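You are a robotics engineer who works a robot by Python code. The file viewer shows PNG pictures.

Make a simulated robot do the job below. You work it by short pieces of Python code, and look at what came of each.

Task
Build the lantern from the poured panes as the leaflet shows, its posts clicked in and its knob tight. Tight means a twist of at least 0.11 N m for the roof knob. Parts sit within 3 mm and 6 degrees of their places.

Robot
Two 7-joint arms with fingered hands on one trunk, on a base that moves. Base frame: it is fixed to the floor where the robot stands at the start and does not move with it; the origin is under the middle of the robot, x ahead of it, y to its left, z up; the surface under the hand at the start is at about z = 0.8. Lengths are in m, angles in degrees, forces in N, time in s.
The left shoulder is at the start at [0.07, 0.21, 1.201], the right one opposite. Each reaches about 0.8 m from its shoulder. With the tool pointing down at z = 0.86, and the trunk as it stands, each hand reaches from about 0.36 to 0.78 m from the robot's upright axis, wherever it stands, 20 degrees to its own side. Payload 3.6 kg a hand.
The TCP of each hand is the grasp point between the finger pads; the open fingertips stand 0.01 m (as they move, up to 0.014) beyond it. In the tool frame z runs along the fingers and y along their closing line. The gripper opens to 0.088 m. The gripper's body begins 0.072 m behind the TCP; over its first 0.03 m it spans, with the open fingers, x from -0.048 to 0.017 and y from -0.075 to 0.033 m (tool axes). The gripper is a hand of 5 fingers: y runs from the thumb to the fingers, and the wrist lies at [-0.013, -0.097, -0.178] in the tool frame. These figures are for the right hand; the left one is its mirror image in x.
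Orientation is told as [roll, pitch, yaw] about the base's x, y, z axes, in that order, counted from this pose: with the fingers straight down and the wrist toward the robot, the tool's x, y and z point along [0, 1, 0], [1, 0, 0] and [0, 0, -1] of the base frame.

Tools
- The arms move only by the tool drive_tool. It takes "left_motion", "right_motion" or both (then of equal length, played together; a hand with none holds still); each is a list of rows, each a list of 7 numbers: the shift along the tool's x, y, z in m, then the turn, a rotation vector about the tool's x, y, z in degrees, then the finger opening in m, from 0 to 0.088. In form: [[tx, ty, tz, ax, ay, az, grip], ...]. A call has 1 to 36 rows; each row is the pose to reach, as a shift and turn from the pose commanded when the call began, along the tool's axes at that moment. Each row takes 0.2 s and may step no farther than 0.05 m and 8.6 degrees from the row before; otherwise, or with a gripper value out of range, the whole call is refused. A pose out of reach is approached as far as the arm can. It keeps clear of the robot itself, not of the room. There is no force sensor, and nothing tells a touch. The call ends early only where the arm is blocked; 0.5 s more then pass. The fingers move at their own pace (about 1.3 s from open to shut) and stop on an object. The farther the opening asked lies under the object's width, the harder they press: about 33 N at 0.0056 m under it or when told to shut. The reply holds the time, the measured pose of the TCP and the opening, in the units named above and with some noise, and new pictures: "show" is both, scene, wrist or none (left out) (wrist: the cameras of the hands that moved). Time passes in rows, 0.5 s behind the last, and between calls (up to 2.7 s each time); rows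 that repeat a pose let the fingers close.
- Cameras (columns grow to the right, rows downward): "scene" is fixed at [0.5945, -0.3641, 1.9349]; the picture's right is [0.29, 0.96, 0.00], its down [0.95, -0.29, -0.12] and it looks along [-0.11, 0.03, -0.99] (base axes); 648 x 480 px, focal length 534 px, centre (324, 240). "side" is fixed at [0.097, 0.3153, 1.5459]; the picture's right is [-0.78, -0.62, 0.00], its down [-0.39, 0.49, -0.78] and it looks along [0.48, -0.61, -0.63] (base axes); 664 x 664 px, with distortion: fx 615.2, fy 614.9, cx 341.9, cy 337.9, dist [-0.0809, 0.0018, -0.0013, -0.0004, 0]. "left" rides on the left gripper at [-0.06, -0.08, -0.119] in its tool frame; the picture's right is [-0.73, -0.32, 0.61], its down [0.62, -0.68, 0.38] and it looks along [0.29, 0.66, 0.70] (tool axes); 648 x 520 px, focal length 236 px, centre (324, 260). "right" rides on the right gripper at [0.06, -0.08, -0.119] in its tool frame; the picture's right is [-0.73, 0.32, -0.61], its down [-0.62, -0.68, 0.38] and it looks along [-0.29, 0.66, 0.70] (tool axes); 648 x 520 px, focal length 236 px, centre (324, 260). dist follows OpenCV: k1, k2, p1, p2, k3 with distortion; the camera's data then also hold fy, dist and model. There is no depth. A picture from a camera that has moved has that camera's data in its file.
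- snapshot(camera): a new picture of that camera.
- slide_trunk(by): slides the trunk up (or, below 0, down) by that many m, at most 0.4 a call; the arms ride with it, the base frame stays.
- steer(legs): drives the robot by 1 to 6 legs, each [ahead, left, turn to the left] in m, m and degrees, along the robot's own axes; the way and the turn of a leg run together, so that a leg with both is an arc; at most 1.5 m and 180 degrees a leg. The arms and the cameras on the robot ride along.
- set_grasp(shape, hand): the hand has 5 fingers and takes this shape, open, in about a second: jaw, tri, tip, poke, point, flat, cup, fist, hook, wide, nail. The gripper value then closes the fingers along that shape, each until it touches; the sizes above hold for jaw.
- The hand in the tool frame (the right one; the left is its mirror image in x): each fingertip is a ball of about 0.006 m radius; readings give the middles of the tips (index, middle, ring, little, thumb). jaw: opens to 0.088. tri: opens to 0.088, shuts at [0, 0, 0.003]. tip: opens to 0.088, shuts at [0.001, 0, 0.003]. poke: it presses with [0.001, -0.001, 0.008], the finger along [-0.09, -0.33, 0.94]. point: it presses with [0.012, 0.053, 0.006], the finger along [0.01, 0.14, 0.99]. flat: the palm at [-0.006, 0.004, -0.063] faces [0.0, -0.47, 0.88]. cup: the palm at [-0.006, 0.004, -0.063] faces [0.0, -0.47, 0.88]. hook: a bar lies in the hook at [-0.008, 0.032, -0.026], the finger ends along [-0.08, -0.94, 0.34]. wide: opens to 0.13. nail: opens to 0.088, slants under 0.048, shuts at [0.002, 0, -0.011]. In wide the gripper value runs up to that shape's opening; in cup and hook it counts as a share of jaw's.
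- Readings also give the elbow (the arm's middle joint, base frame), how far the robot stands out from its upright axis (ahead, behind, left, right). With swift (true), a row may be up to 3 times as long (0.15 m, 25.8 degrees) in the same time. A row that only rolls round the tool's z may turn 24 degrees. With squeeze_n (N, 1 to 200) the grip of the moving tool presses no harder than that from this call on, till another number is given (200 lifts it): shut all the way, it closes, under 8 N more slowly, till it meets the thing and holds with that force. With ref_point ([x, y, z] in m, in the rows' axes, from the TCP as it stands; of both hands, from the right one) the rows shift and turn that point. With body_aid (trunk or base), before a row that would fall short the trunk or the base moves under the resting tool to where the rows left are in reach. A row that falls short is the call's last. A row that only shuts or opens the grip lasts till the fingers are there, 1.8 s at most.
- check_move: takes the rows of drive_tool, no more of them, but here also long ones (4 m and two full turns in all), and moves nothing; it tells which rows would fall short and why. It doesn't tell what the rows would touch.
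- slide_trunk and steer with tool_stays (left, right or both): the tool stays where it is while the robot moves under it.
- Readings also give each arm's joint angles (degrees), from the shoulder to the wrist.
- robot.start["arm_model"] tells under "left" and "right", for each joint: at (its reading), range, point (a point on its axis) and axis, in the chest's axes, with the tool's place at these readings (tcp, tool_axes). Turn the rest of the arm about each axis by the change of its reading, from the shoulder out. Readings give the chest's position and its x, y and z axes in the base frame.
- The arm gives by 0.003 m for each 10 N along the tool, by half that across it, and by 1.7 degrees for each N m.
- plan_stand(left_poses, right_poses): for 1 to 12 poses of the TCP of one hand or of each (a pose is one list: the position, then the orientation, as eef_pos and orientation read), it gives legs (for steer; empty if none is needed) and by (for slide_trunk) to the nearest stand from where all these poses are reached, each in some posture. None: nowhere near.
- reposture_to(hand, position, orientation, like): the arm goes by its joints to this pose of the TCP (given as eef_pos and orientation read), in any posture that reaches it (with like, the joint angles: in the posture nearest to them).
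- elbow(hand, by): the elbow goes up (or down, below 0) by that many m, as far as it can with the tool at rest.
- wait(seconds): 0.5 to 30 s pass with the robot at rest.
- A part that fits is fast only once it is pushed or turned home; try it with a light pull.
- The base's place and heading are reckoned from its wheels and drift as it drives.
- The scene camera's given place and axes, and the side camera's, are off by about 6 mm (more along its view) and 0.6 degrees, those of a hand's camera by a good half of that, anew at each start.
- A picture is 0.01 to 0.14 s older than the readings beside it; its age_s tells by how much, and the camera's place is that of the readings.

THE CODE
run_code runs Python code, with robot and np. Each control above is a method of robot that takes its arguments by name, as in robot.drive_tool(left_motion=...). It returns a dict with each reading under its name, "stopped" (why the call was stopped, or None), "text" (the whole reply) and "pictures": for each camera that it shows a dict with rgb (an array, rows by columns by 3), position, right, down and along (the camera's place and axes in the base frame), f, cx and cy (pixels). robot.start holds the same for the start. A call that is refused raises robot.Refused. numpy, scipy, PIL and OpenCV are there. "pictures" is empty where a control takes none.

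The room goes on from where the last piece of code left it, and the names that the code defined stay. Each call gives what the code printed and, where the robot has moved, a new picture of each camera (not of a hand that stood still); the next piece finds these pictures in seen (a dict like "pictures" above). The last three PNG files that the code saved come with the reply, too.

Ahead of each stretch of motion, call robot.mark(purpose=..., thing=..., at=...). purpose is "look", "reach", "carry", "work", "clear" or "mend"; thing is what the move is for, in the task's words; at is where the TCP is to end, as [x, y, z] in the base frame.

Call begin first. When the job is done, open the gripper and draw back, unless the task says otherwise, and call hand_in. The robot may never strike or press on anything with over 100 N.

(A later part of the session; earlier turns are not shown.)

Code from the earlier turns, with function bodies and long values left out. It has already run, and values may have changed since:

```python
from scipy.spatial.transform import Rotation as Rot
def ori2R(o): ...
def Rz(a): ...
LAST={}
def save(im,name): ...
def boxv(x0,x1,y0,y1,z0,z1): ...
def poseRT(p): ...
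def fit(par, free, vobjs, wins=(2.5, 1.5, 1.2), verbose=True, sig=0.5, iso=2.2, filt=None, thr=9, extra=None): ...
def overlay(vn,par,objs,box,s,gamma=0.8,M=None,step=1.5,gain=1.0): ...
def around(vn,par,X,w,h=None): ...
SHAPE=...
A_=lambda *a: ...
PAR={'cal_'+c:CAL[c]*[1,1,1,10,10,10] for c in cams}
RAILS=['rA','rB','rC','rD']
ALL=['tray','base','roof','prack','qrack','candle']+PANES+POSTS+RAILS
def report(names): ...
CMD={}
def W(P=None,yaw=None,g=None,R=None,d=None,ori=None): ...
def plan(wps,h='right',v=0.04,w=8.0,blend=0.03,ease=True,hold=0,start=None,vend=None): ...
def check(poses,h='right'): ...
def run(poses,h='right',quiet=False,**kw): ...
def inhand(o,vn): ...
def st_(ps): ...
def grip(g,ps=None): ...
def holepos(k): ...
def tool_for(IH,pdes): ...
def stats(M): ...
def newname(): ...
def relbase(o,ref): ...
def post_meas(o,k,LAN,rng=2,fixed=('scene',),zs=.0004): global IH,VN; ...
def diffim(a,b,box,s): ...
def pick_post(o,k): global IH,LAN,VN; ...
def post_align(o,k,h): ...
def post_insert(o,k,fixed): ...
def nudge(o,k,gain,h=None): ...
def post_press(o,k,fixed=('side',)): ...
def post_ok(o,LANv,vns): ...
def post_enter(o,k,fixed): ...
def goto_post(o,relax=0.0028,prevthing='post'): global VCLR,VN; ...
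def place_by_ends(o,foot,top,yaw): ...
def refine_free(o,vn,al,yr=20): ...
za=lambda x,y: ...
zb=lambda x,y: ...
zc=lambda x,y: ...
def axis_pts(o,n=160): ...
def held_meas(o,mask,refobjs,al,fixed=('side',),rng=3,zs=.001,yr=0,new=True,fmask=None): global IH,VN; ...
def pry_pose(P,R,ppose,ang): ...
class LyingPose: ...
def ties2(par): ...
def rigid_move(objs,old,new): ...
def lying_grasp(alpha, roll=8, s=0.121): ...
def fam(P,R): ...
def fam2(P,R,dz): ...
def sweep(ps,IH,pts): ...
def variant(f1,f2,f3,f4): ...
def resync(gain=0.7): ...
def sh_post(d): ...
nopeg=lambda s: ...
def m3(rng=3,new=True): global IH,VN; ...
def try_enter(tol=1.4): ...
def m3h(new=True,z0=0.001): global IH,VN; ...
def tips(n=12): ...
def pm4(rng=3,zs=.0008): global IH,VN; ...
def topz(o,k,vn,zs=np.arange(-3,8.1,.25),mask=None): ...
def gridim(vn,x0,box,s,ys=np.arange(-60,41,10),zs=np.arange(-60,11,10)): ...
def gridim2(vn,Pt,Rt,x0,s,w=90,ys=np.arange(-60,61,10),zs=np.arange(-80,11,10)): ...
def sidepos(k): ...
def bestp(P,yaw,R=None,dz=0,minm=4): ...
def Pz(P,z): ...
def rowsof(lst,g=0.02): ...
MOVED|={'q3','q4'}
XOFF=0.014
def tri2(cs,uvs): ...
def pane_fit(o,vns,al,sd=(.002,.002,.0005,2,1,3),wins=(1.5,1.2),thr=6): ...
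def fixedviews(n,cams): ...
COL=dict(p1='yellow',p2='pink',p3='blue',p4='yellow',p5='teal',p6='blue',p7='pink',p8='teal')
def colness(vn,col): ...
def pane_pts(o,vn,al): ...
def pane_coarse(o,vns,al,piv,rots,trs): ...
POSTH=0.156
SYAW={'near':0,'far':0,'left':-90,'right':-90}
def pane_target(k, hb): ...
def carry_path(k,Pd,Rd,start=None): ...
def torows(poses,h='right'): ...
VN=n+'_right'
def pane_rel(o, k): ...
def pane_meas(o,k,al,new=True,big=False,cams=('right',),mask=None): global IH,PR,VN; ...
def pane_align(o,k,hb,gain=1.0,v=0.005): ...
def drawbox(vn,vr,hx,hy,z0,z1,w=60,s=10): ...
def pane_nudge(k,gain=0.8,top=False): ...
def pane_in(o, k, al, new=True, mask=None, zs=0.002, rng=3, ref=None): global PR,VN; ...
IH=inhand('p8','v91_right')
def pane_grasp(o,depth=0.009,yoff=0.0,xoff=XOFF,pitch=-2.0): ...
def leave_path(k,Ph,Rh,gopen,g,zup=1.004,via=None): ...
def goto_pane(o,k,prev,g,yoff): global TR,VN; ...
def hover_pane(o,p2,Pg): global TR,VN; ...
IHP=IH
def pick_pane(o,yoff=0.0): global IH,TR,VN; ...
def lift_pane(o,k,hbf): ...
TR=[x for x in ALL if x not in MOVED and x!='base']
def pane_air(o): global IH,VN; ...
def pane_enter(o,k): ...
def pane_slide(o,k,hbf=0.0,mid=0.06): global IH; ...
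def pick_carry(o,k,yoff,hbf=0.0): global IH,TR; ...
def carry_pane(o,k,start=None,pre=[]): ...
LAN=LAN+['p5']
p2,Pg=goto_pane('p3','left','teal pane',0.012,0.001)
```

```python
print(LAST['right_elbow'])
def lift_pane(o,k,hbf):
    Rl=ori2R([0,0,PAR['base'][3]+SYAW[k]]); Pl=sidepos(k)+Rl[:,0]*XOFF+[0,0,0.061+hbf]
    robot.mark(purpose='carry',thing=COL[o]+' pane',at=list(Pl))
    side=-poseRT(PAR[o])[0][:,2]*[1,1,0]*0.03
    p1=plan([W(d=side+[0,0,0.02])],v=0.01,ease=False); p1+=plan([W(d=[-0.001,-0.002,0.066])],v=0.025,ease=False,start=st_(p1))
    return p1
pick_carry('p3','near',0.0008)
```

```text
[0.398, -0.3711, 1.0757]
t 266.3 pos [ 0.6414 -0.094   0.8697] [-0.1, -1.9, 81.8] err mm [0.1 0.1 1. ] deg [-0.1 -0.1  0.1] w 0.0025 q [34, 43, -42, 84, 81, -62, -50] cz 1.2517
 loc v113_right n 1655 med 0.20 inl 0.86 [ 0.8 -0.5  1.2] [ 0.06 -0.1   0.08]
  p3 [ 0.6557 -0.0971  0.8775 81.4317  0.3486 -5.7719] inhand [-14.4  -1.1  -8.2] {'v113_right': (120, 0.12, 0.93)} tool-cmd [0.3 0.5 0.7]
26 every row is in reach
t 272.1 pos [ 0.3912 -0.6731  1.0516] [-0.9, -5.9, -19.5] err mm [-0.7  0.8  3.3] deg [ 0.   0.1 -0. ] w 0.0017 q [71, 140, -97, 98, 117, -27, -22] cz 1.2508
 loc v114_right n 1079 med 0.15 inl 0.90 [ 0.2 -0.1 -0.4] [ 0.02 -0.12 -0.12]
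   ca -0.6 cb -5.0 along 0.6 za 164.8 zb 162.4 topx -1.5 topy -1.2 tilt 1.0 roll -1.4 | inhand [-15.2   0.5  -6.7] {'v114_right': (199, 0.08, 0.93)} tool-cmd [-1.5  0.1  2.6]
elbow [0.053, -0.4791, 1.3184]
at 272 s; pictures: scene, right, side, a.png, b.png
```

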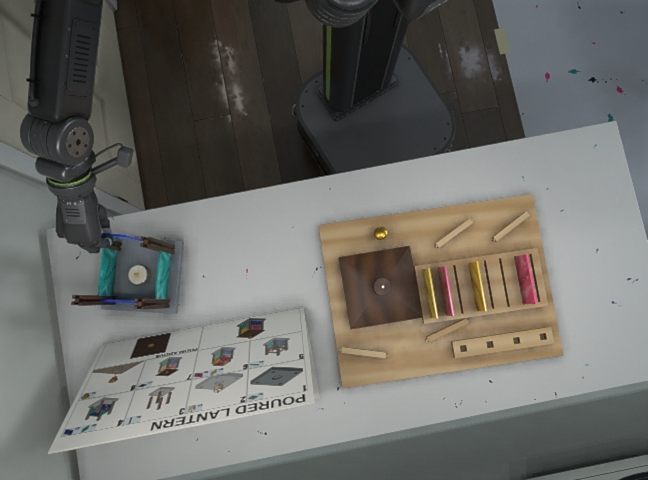

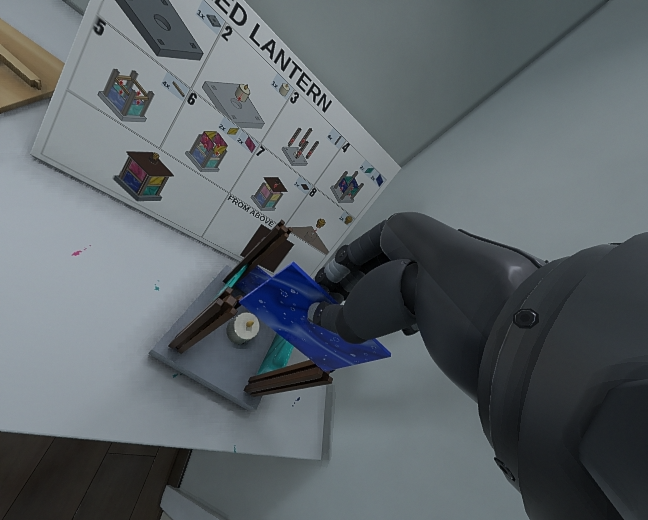

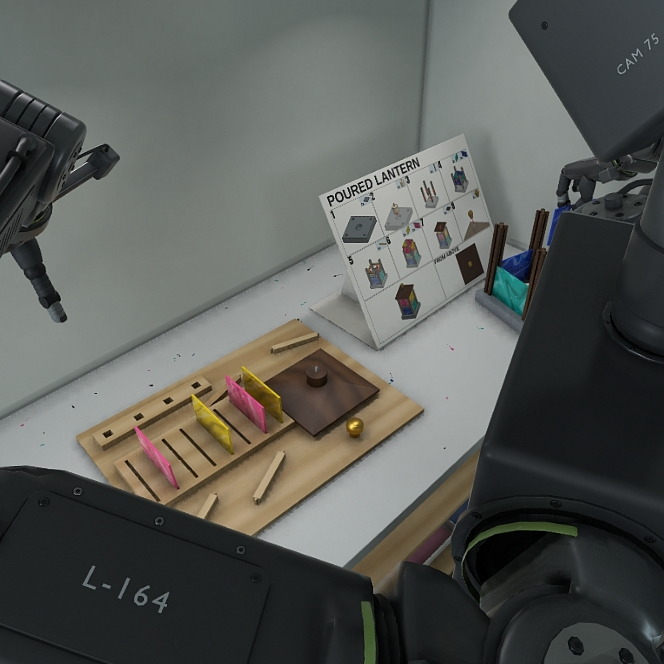

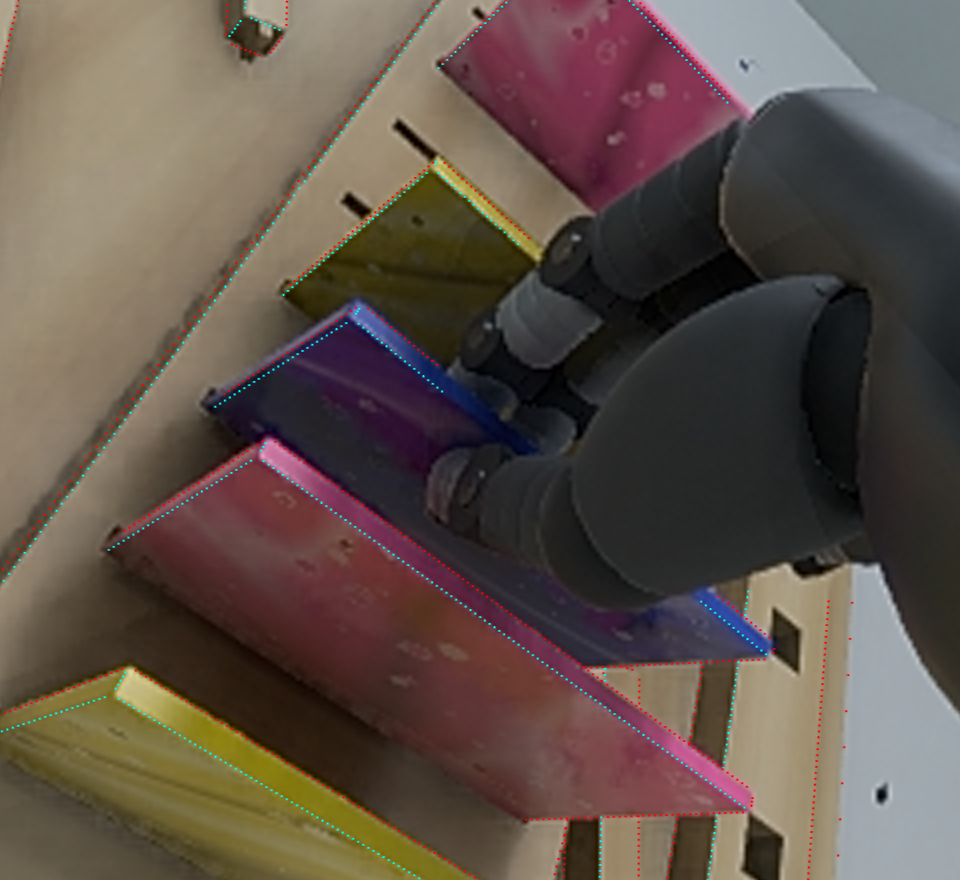

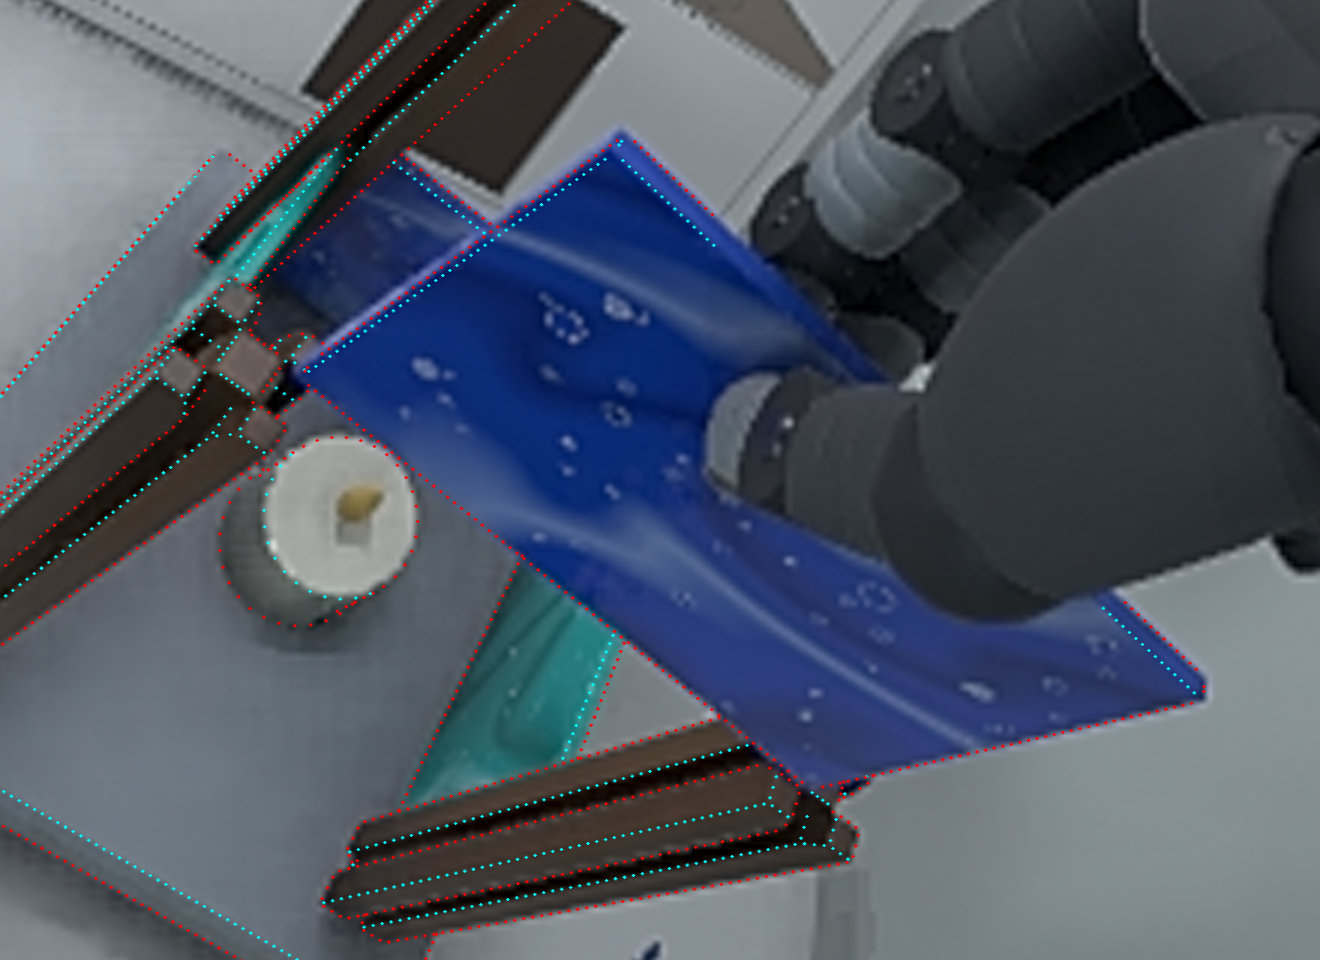

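```python
pane_enter('p3','near')
print(check(plan([W(d=[0,0,-0.15])],v=0.05,ease=False)).split('\n')[0])
pane_slide('p3','near',0,0.04)
```

```text
t 272.9 pos [ 0.392  -0.673   1.0447] [-2.3, -6.7, -17.0] err mm [-1.2  0.4  1.3] deg [ 0.2  0.3 -0.3] w 0.0017 q [73, 140, -98, 98, 116, -27, -25] cz 1.2508
 loc v115_right n 1179 med 0.15 inl 0.93 [ 0.3  1.4 -0.4] [ 0.13 -0.17 -0.08]
   ca 0.0 cb -0.1 along 0.1 za 157.8 zb 157.7 topx 0.2 topy -0.0 tilt 0.2 roll -0.1 | inhand [-15.2   0.5  -6.7] {'v115_right': (216, 0.09, 0.95)} tool-cmd [-1.3  0.1  1.2]
t 274.3 pos [ 0.3917 -0.6723  1.0333] [-2.2, -6.8, -16.8] err mm [-1.5  1.1  1.1] deg [ 0.2  0.1 -0. ] w 0.0002 q [74, 140, -100, 98, 116, -26, -26] cz 1.2508
 loc v116_right n 1166 med 0.16 inl 0.94 [-0.3  1.3 -0.3] [ 0.17 -0.05 -0.1 ]
   ca 2.2 cb 0.5 along -0.8 za 145.0 zb 147.5 topx -1.0 topy 1.0 tilt -2.0 roll 1.5 | inhand [-14.5   0.2  -6.6] {'v116_right': (204, 0.08, 0.93)} tool-cmd [-2.   0.8  1. ]
every row is in reach
Traceback (most recent call last):
  File "code159", line 3, in <module>
    pane_slide('p3','near',0,0.04)
    ~~~~~~~~~~^^^^^^^^^^^^^^^^^^^^
  File "code153", line 3, in pane_slide
    assert max(PR['za'],PR['zb'])<151 and max(abs(PR['ca']),abs(PR['cb']))<1.6
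           ^^^^^^^^^^^^^^^^^^^^^^^^^^^^^^^^^^^^^^^^^^^^^^^^^^^^^^^^^^^^^^^^^^^
AssertionError
at 274 s; pictures: scene, right, side, a.png
```

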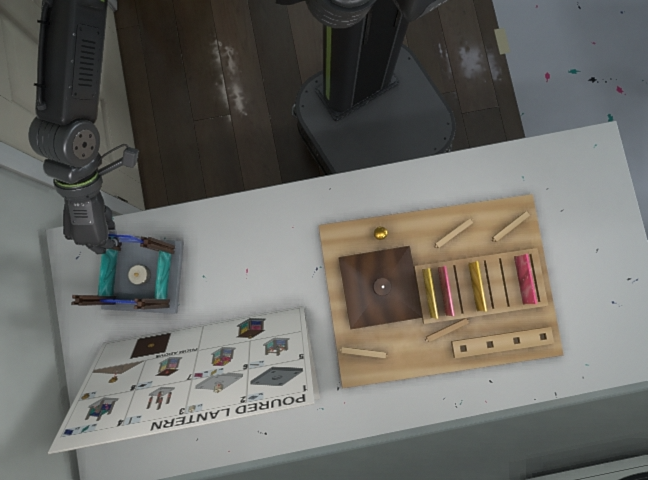

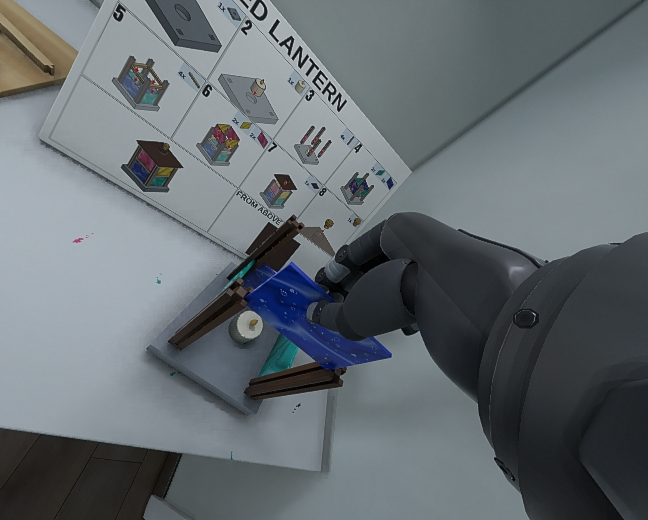

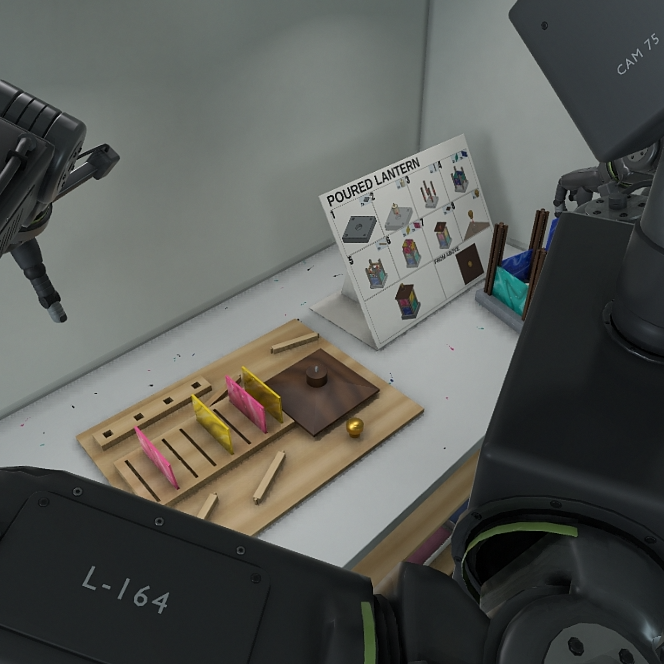

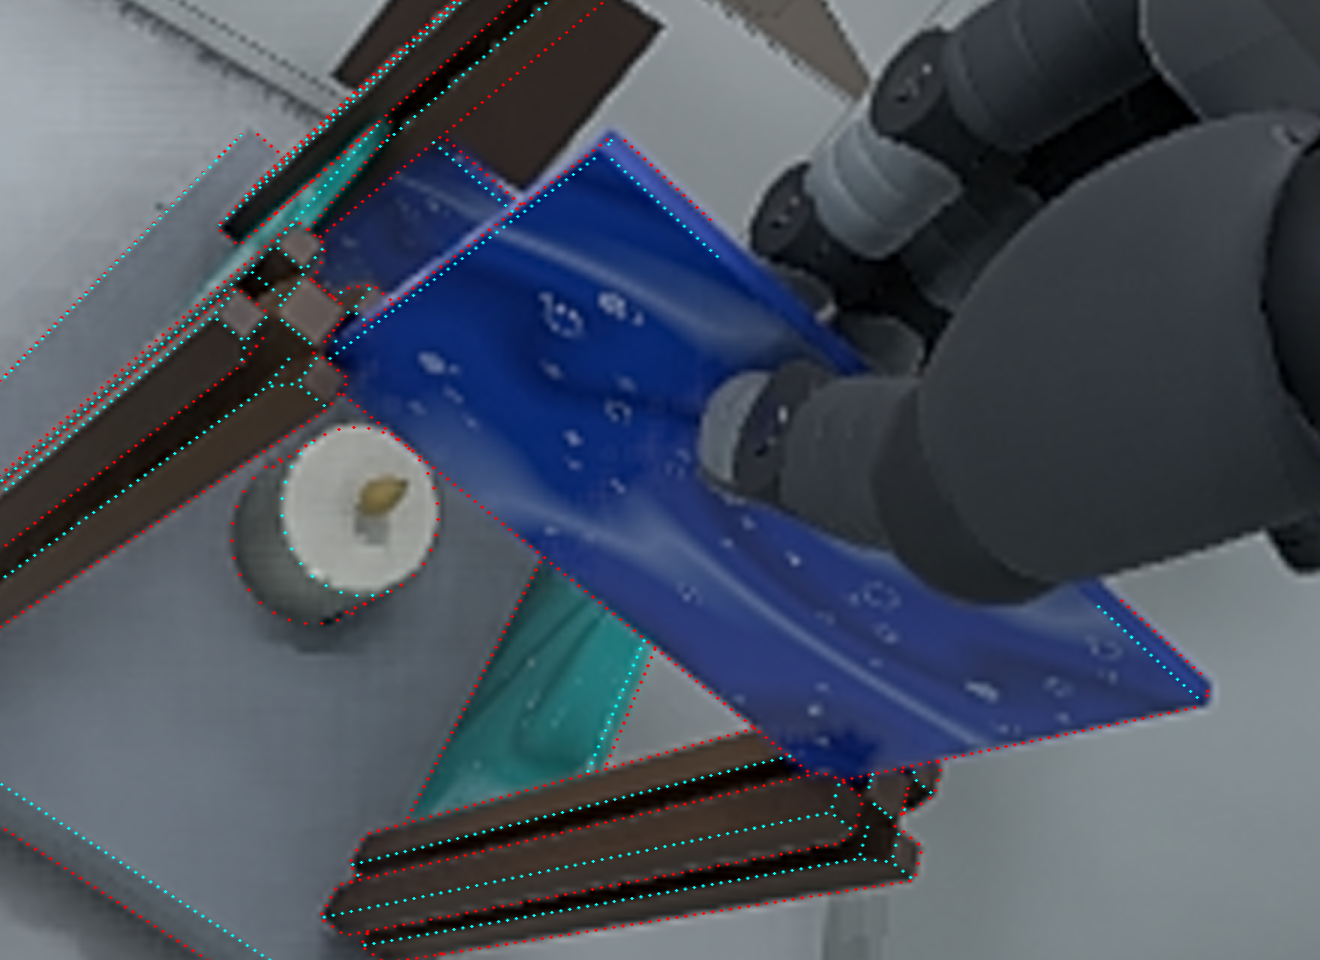

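```python
def pane_refit(o,k):
    global PR,IH
    def ex(par):
        e=pane_rel(o,k); return [e['ca']/0.15,e['cb']/0.15]
    M,SD=fit(PAR,{o:(range(6),None,[.002,.002,.002,2,2,3])},{VN:([o],LAN+[o])},wins=(1.3,1.2),verbose=False,thr=6,extra=ex)
    PR=pane_rel(o,k); IH=inhand(o,VN); print('  refit',' '.join('%s %.1f'%kv for kv in PR.items()),np.round(IH[1]*1000,1),stats(M))
pane_refit('p3','near'); print(np.round(tips(4)*1000,1))
save(overlay(VN,PAR,LAN+['p3'],(190,240,410,400),6),'a.png')
```

```text
refit ca 0.1 cb 0.0 along -0.2 za 147.1 zb 149.4 topx -2.3 topy 1.5 tilt -2.0 roll 1.3 [-14.   -0.9  -8.7] {'v116_right': (177, 0.1, 0.88)}
[[  7.3   3.2   1.5]
 [ -7.6   2.6   1.5]
 [-20.7  -4.9 -56.6]
 [-30.4  -6.7 -60.5]
 [  0.5  -8.8   0.5]]
at 274 s; pictures: scene, side, a.png
```

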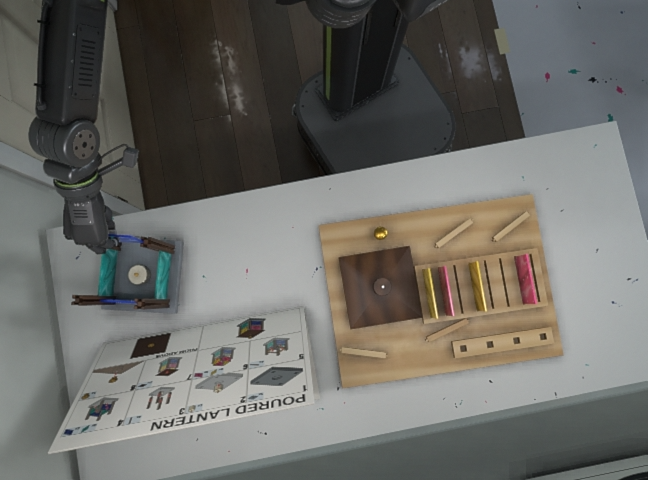

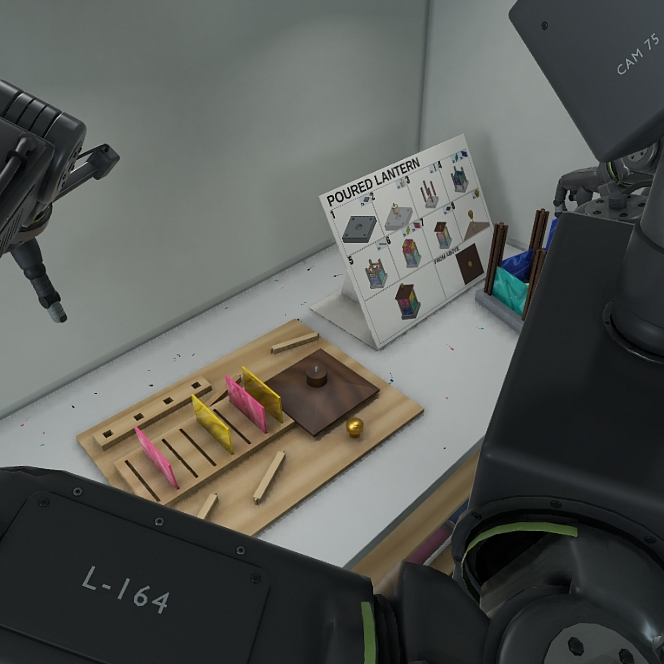

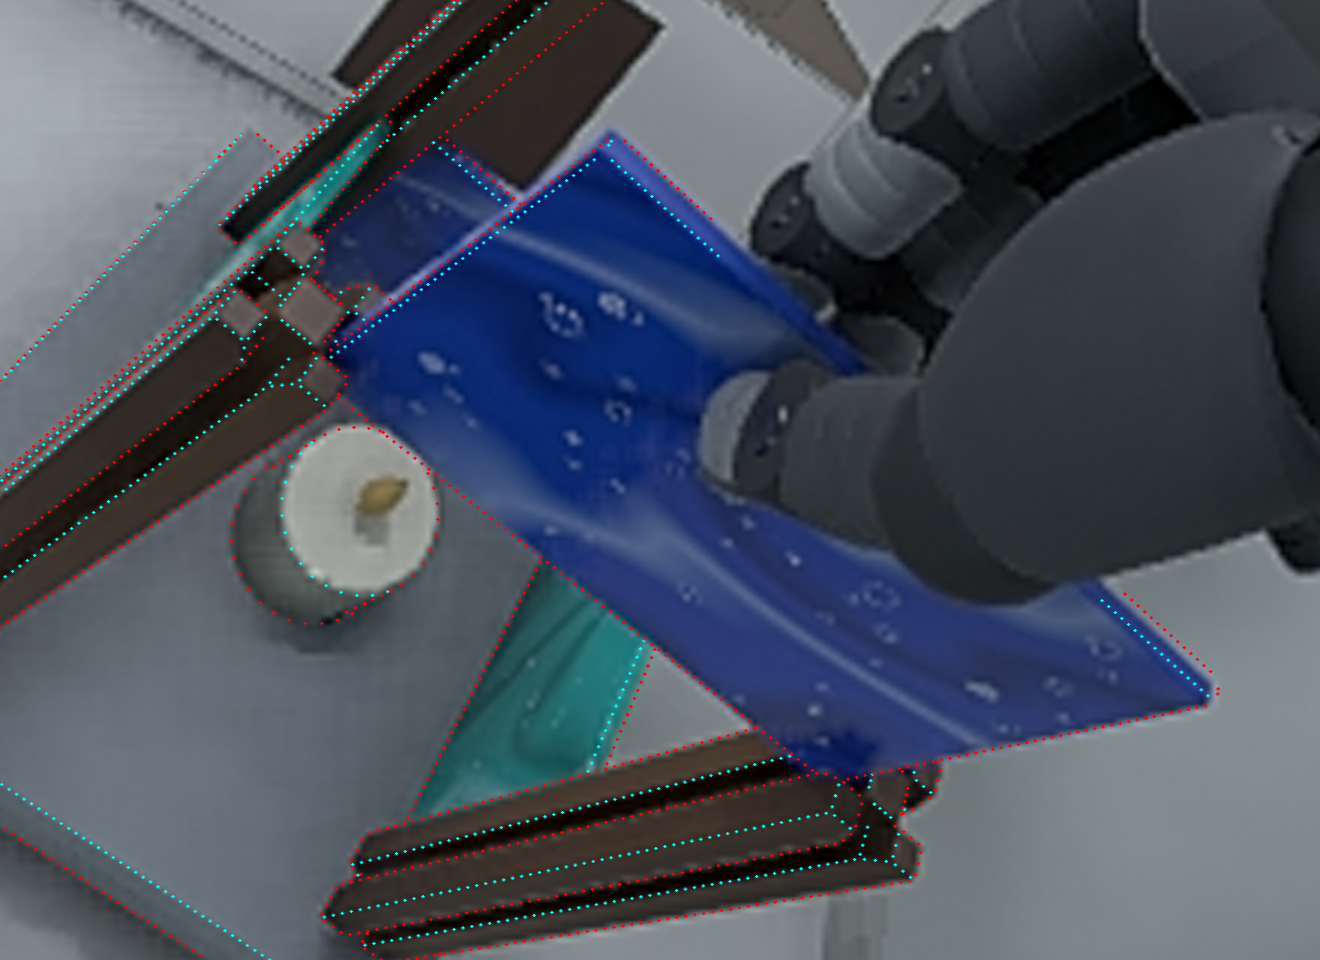

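```python
Rs=Rz(PAR['base'][3]); c=CMD['right']
Rn=Rot.from_rotvec(Rs@np.radians([0.9,0.5,0.6])).as_matrix()@c['R']
d=Rs@A_(0.0013,-0.0006,0)
# sign check of the roll correction
Rp=poseRT(PAR['p3'])[0]; print('roll after',np.degrees((Rs.T@Rot.from_rotvec(Rs@np.radians([0.9,0.5,0.6])).as_matrix()@Rp)[:2,2]))
pane_meas('p3','near',LAN,new=False)
run(plan([W(d=d+[0,0,-0.008],R=Rn),W(d=[0,0,-0.03])],v=0.008,blend=0)); pane_meas('p3','near',LAN)
save(overlay(VN,PAR,LAN+['p3'],(190,240,410,400),6),'a.png')
```

```text
roll after [-1.4641  0.4323]
 loc v116_right n 1169 med 0.16 inl 0.94 [-0.3  1.3 -0.3] [ 0.17 -0.05 -0.1 ]
   ca 2.1 cb 0.5 along -0.7 za 145.2 zb 147.6 topx -1.2 topy 1.0 tilt -2.0 roll 1.4 | inhand [-14.5   0.1  -6.8] {'v116_right': (202, 0.08, 0.94)} tool-cmd [-2.   0.7  1. ]
t 276.2 pos [ 0.3931 -0.6738  0.9953] [-1.5, -6.3, -16.4] err mm [-1.2  0.6  1.1] deg [ 0.   0.3 -0.2] w 0.0001 q [79, 137, -107, 94, 117, -24, -29] cz 1.2534
 loc v117_right n 1254 med 0.16 inl 0.93 [-0.6  0.2  0.4] [ 0.15 -0.05 -0.11]
   ca 1.3 cb 1.3 along 0.0 za 108.6 zb 108.1 topx -0.2 topy -0.3 tilt -1.2 roll -0.2 | inhand [-14.5  -0.4  -7.3] {'v117_right': (159, 0.06, 0.85)} tool-cmd [-2.2  0.3  0.8]
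at 276 s; pictures: scene, right, side, a.png
```

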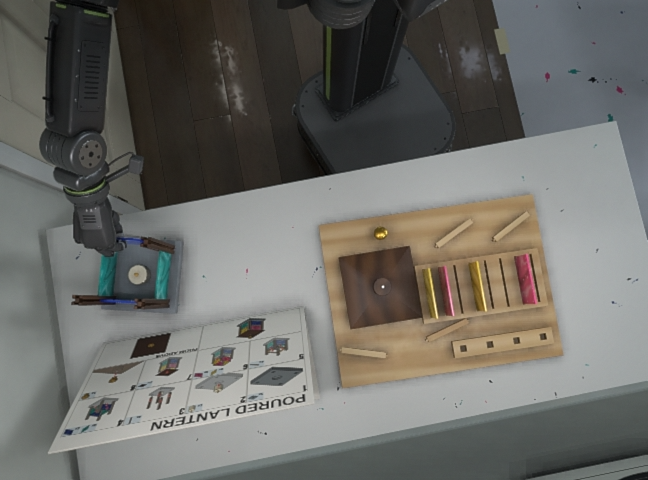

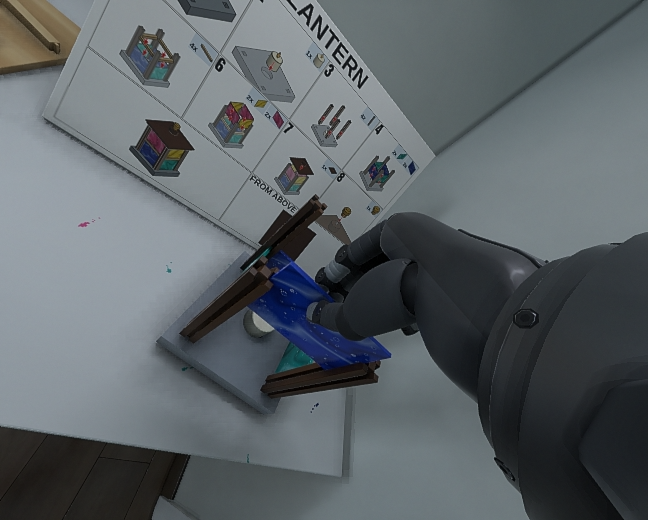

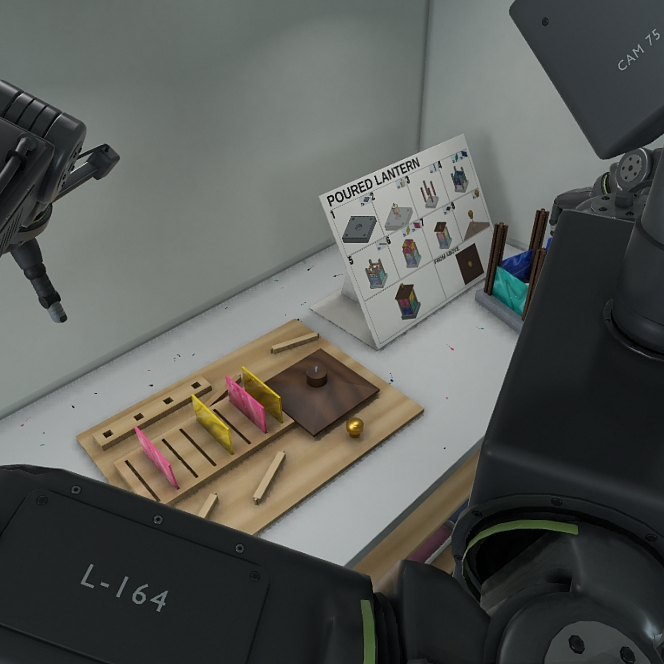

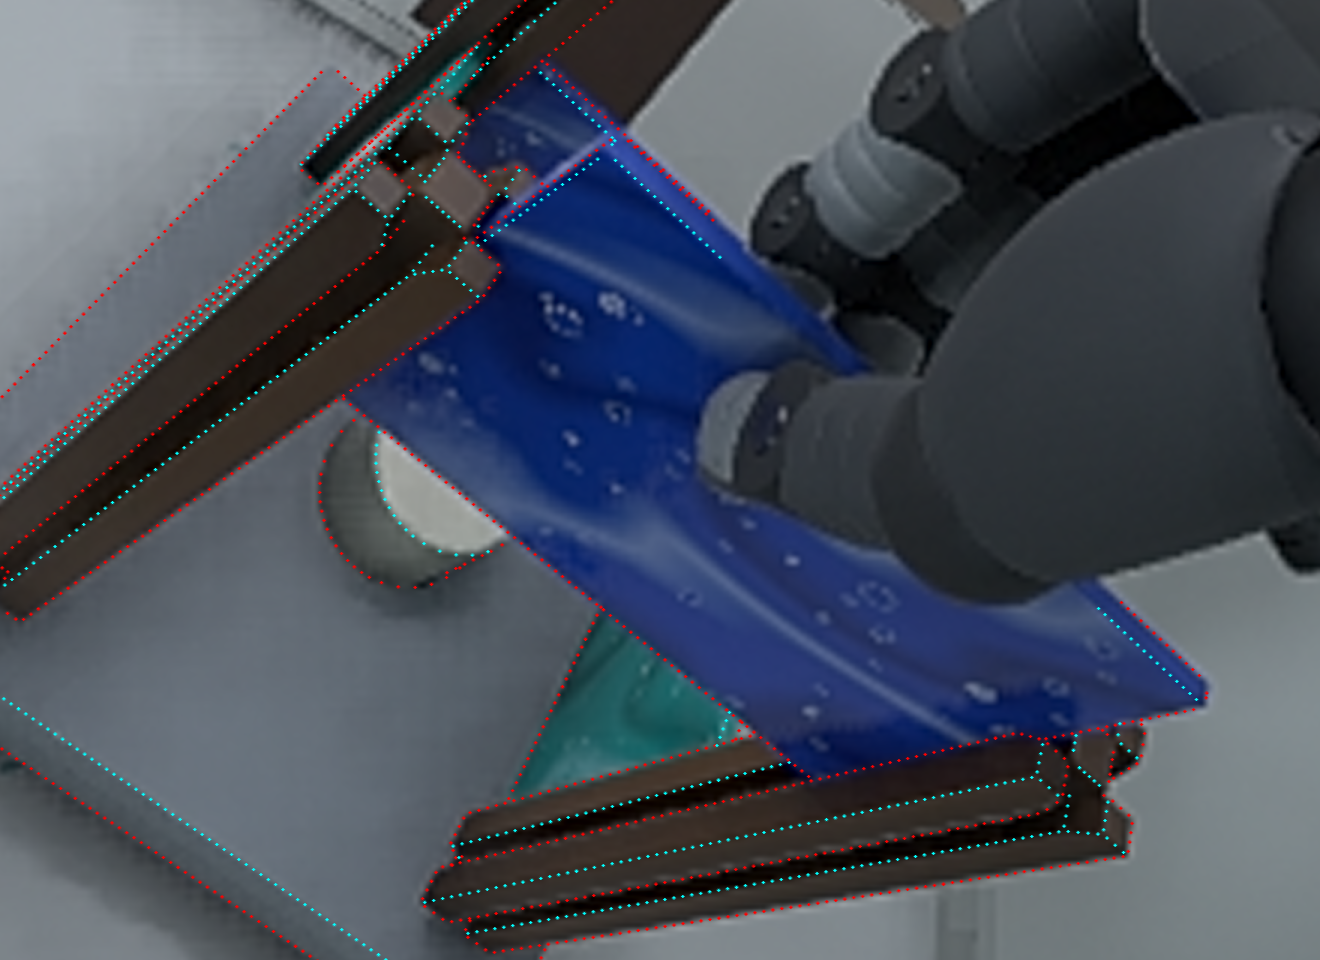

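```python
PR['topx']=-1.0
pane_slide('p3','near',-0.0003,0)
```

```text
t 278.8 pos [ 0.3933 -0.6731  0.8871] [-1.5, -6.3, -16.4] err mm [-1.5  1.4  2.3] deg [ 0.   0.3 -0.2] w 0.0002 q [98, 133, -127, 84, 115, -18, -39] cz 1.2534
 loc v118_right n 1313 med 0.17 inl 0.90 [ 0.5  0.5 -0.6] [ 0.12 -0.14 -0.12]
  in ca 0.0 cb -0.0 along 0.3 za -0.7 zb -0.3 topx -0.0 topy 0.6 tilt -0.0 roll 0.2 | by hand -0.9 {'v118_right': (47, 0.11, 0.96)} tool-cmd [-2.6  0.8  1.1]
at 279 s; pictures: scene, right, side, a.png
```

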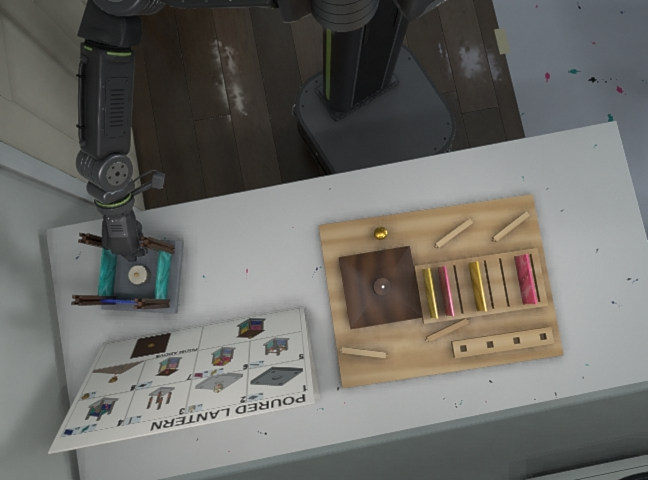

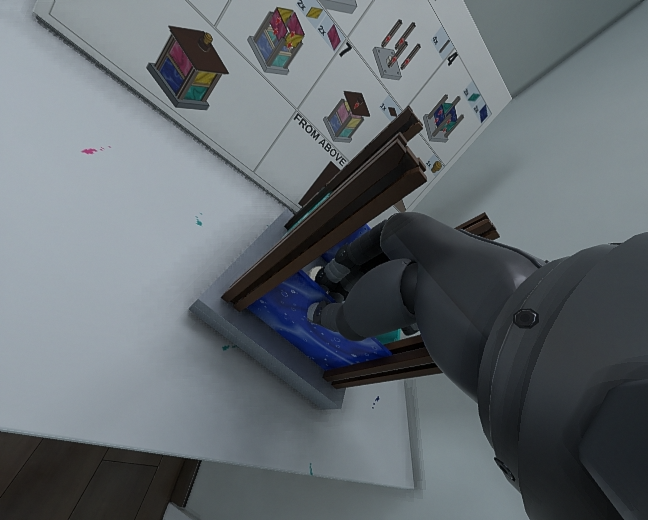

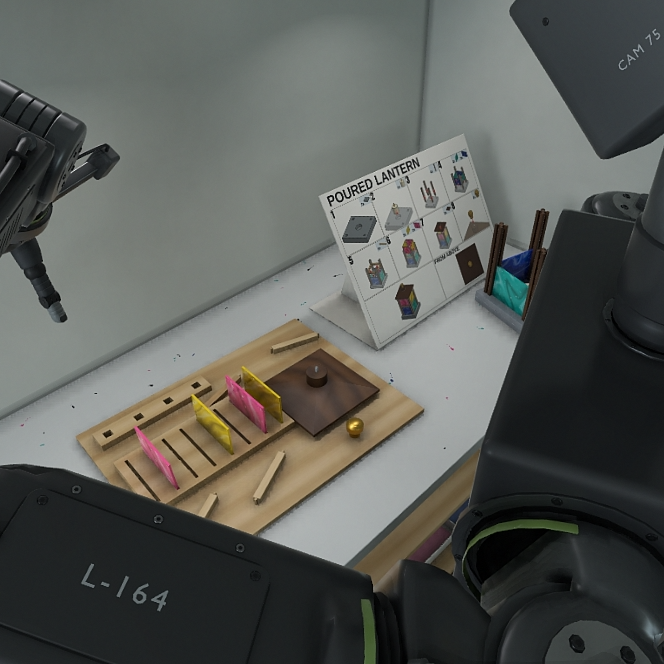

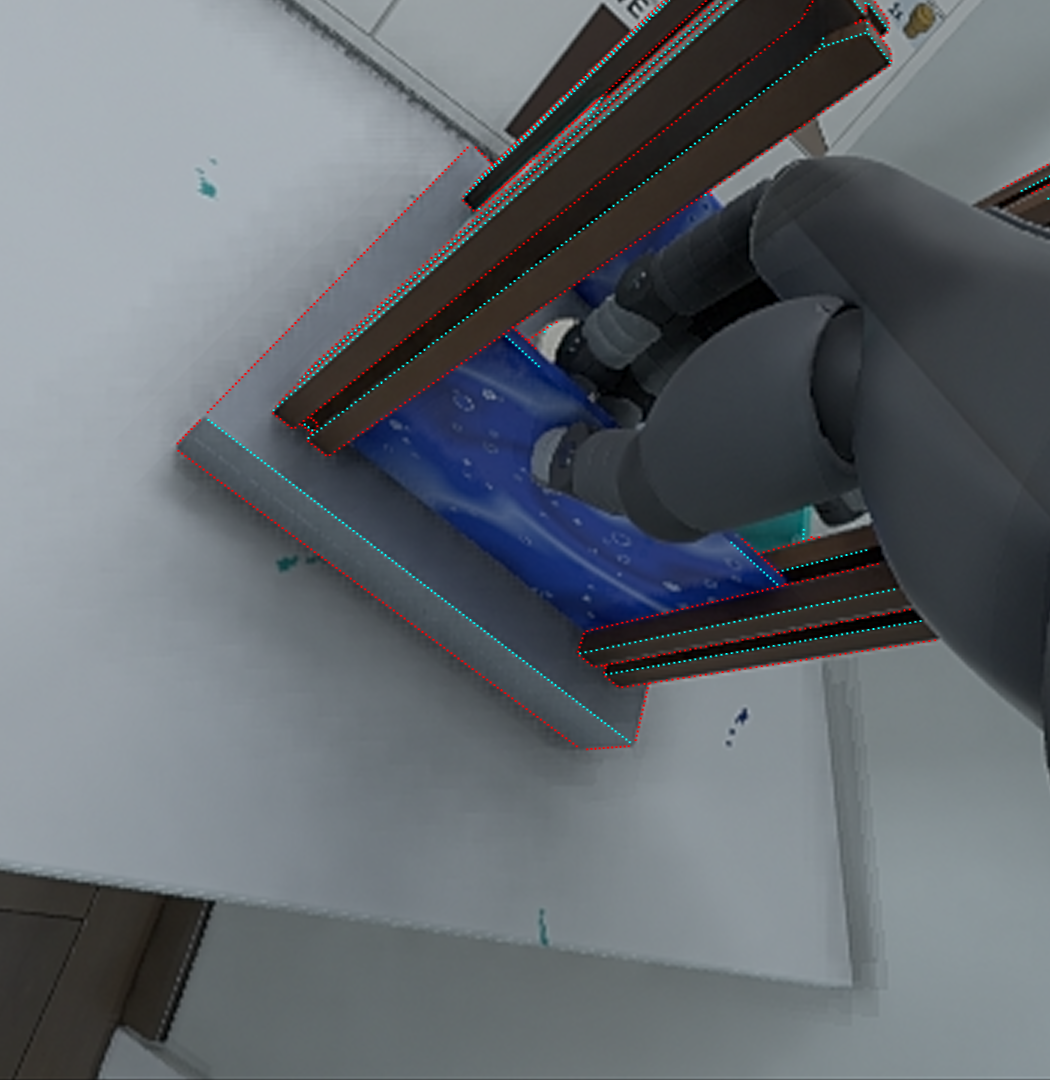

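```python
def railend(vn,o,sg,w=36,s=12,objs=None):
    Rp,tp=poseRT(PAR[o]); X=tp+Rp@A_(0,sg*0.046,0.006); return overlay(vn,PAR,objs or [],around(vn,PAR,X,w),s,0.9,gain=1.2)
L=[('v86_right','rB',1),('v86_right','rB',-1),('v96_right','rB',-1),('v104_right','rB',-1),('v104_right','rA',-1),('v104_right','rA',1),('v113_right','rA',-1),('v112_right','rC',-1)]
ims=[railend(*x) for x in L]
save(np.vstack([np.hstack(ims[:4]),np.hstack(ims[4:])]),'a.png')
for r_ in RAILS: print(r_,PAR[r_])
```

```text
rA [ 0.5422 -0.062   0.8077 18.9374  0.      0.    ]
rB [ 0.5633  0.0569  0.8077 20.5271  0.      0.    ]
rC [ 0.7282 -0.1378  0.8077  7.7901  0.      0.    ]
rD [  0.7218  -0.3159   0.8077 -23.8284   0.       0.    ]
at 279 s; pictures: a.png
```

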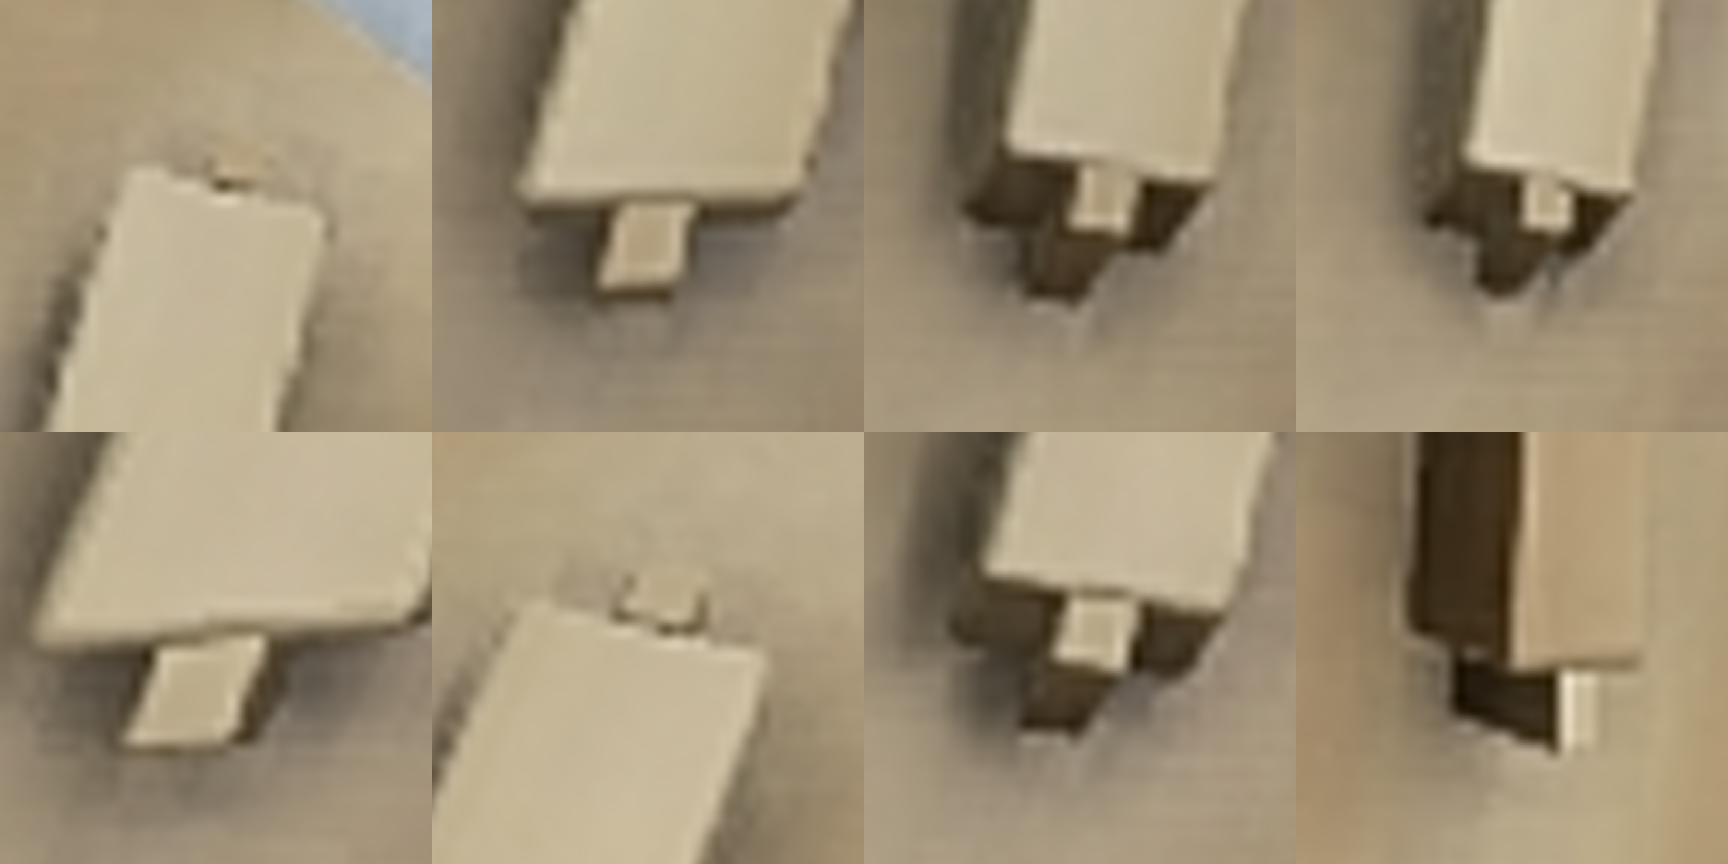

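```python
def sh_rail(d):
    hl,hw,h,tt,te,z0,z1=d
    return [('solid',boxv(-hw,hw,-hl,hl,0,h)),('solid',boxv(-tt,tt,hl,te,z0,z1)),('solid',boxv(-tt,tt,-te,-hl,z0,z1))]
SHAPE['rail']=sh_rail; PAR['d_rail']=A_(0.04501,0.00564,0.01135,0.0016,0.0492,0.001,0.0103)
V5=['v86_right','v88_right','v95_right','v96_right','v97_right','v104_right','v105_right','v112_right','v113_right']
occ=['tray','roof','prack','qrack','p1','p2','p4','p7']+RAILS
free={r_:([0,1,3],None,[.002,.002,2]) for r_ in ('rA','rB')}; free['d_rail']=(range(7),None,[.001]*7)
for x in V5: free['v_'+x]=(range(6),np.zeros(6),[.0015]*3+[.025]*3)
M,SD=fit(PAR,free,{x:(['rA','rB','tray','roof','p1','p2','p4'],occ) for x in V5},wins=(2,1.5,1.2,1.2),verbose=False,thr=6,iso=1.5); print(stats(M))
print(np.round(PAR['d_rail']*1000,2),np.round(SD['d_rail']*1000,2)); report(RAILS)
ims=[railend(*x,objs=RAILS) for x in L]
save(np.vstack([np.hstack(ims[:4]),np.hstack(ims[4:])]),'a.png')
```

```text
{'v86_right': (326, 0.14, 0.97), 'v88_right': (507, 0.14, 0.94), 'v95_right': (915, 0.12, 0.93), 'v96_right': (929, 0.14, 0.91), 'v97_right': (763, 0.11, 0.96), 'v104_right': (1044, 0.14, 0.91), 'v105_right': (1117, 0.15, 0.88), 'v112_right': (1180, 0.17, 0.86), 'v113_right': (1231, 0.17, 0.85)}
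[45.01  5.81 11.61  1.54 49.26  0.07 11.59] [0.03 0.01 0.09 0.02 0.05 0.24 0.12]
rA [ 0.5423 -0.0619  0.8077] [19.11  0.    0.  ]
rB [0.5634 0.0571 0.8077] [20.6  0.   0. ]
rC [ 0.7282 -0.1378  0.8077] [7.79 0.   0.  ]
rD [ 0.7218 -0.3159  0.8077] [-23.83   0.     0.  ]
at 279 s; pictures: a.png
```

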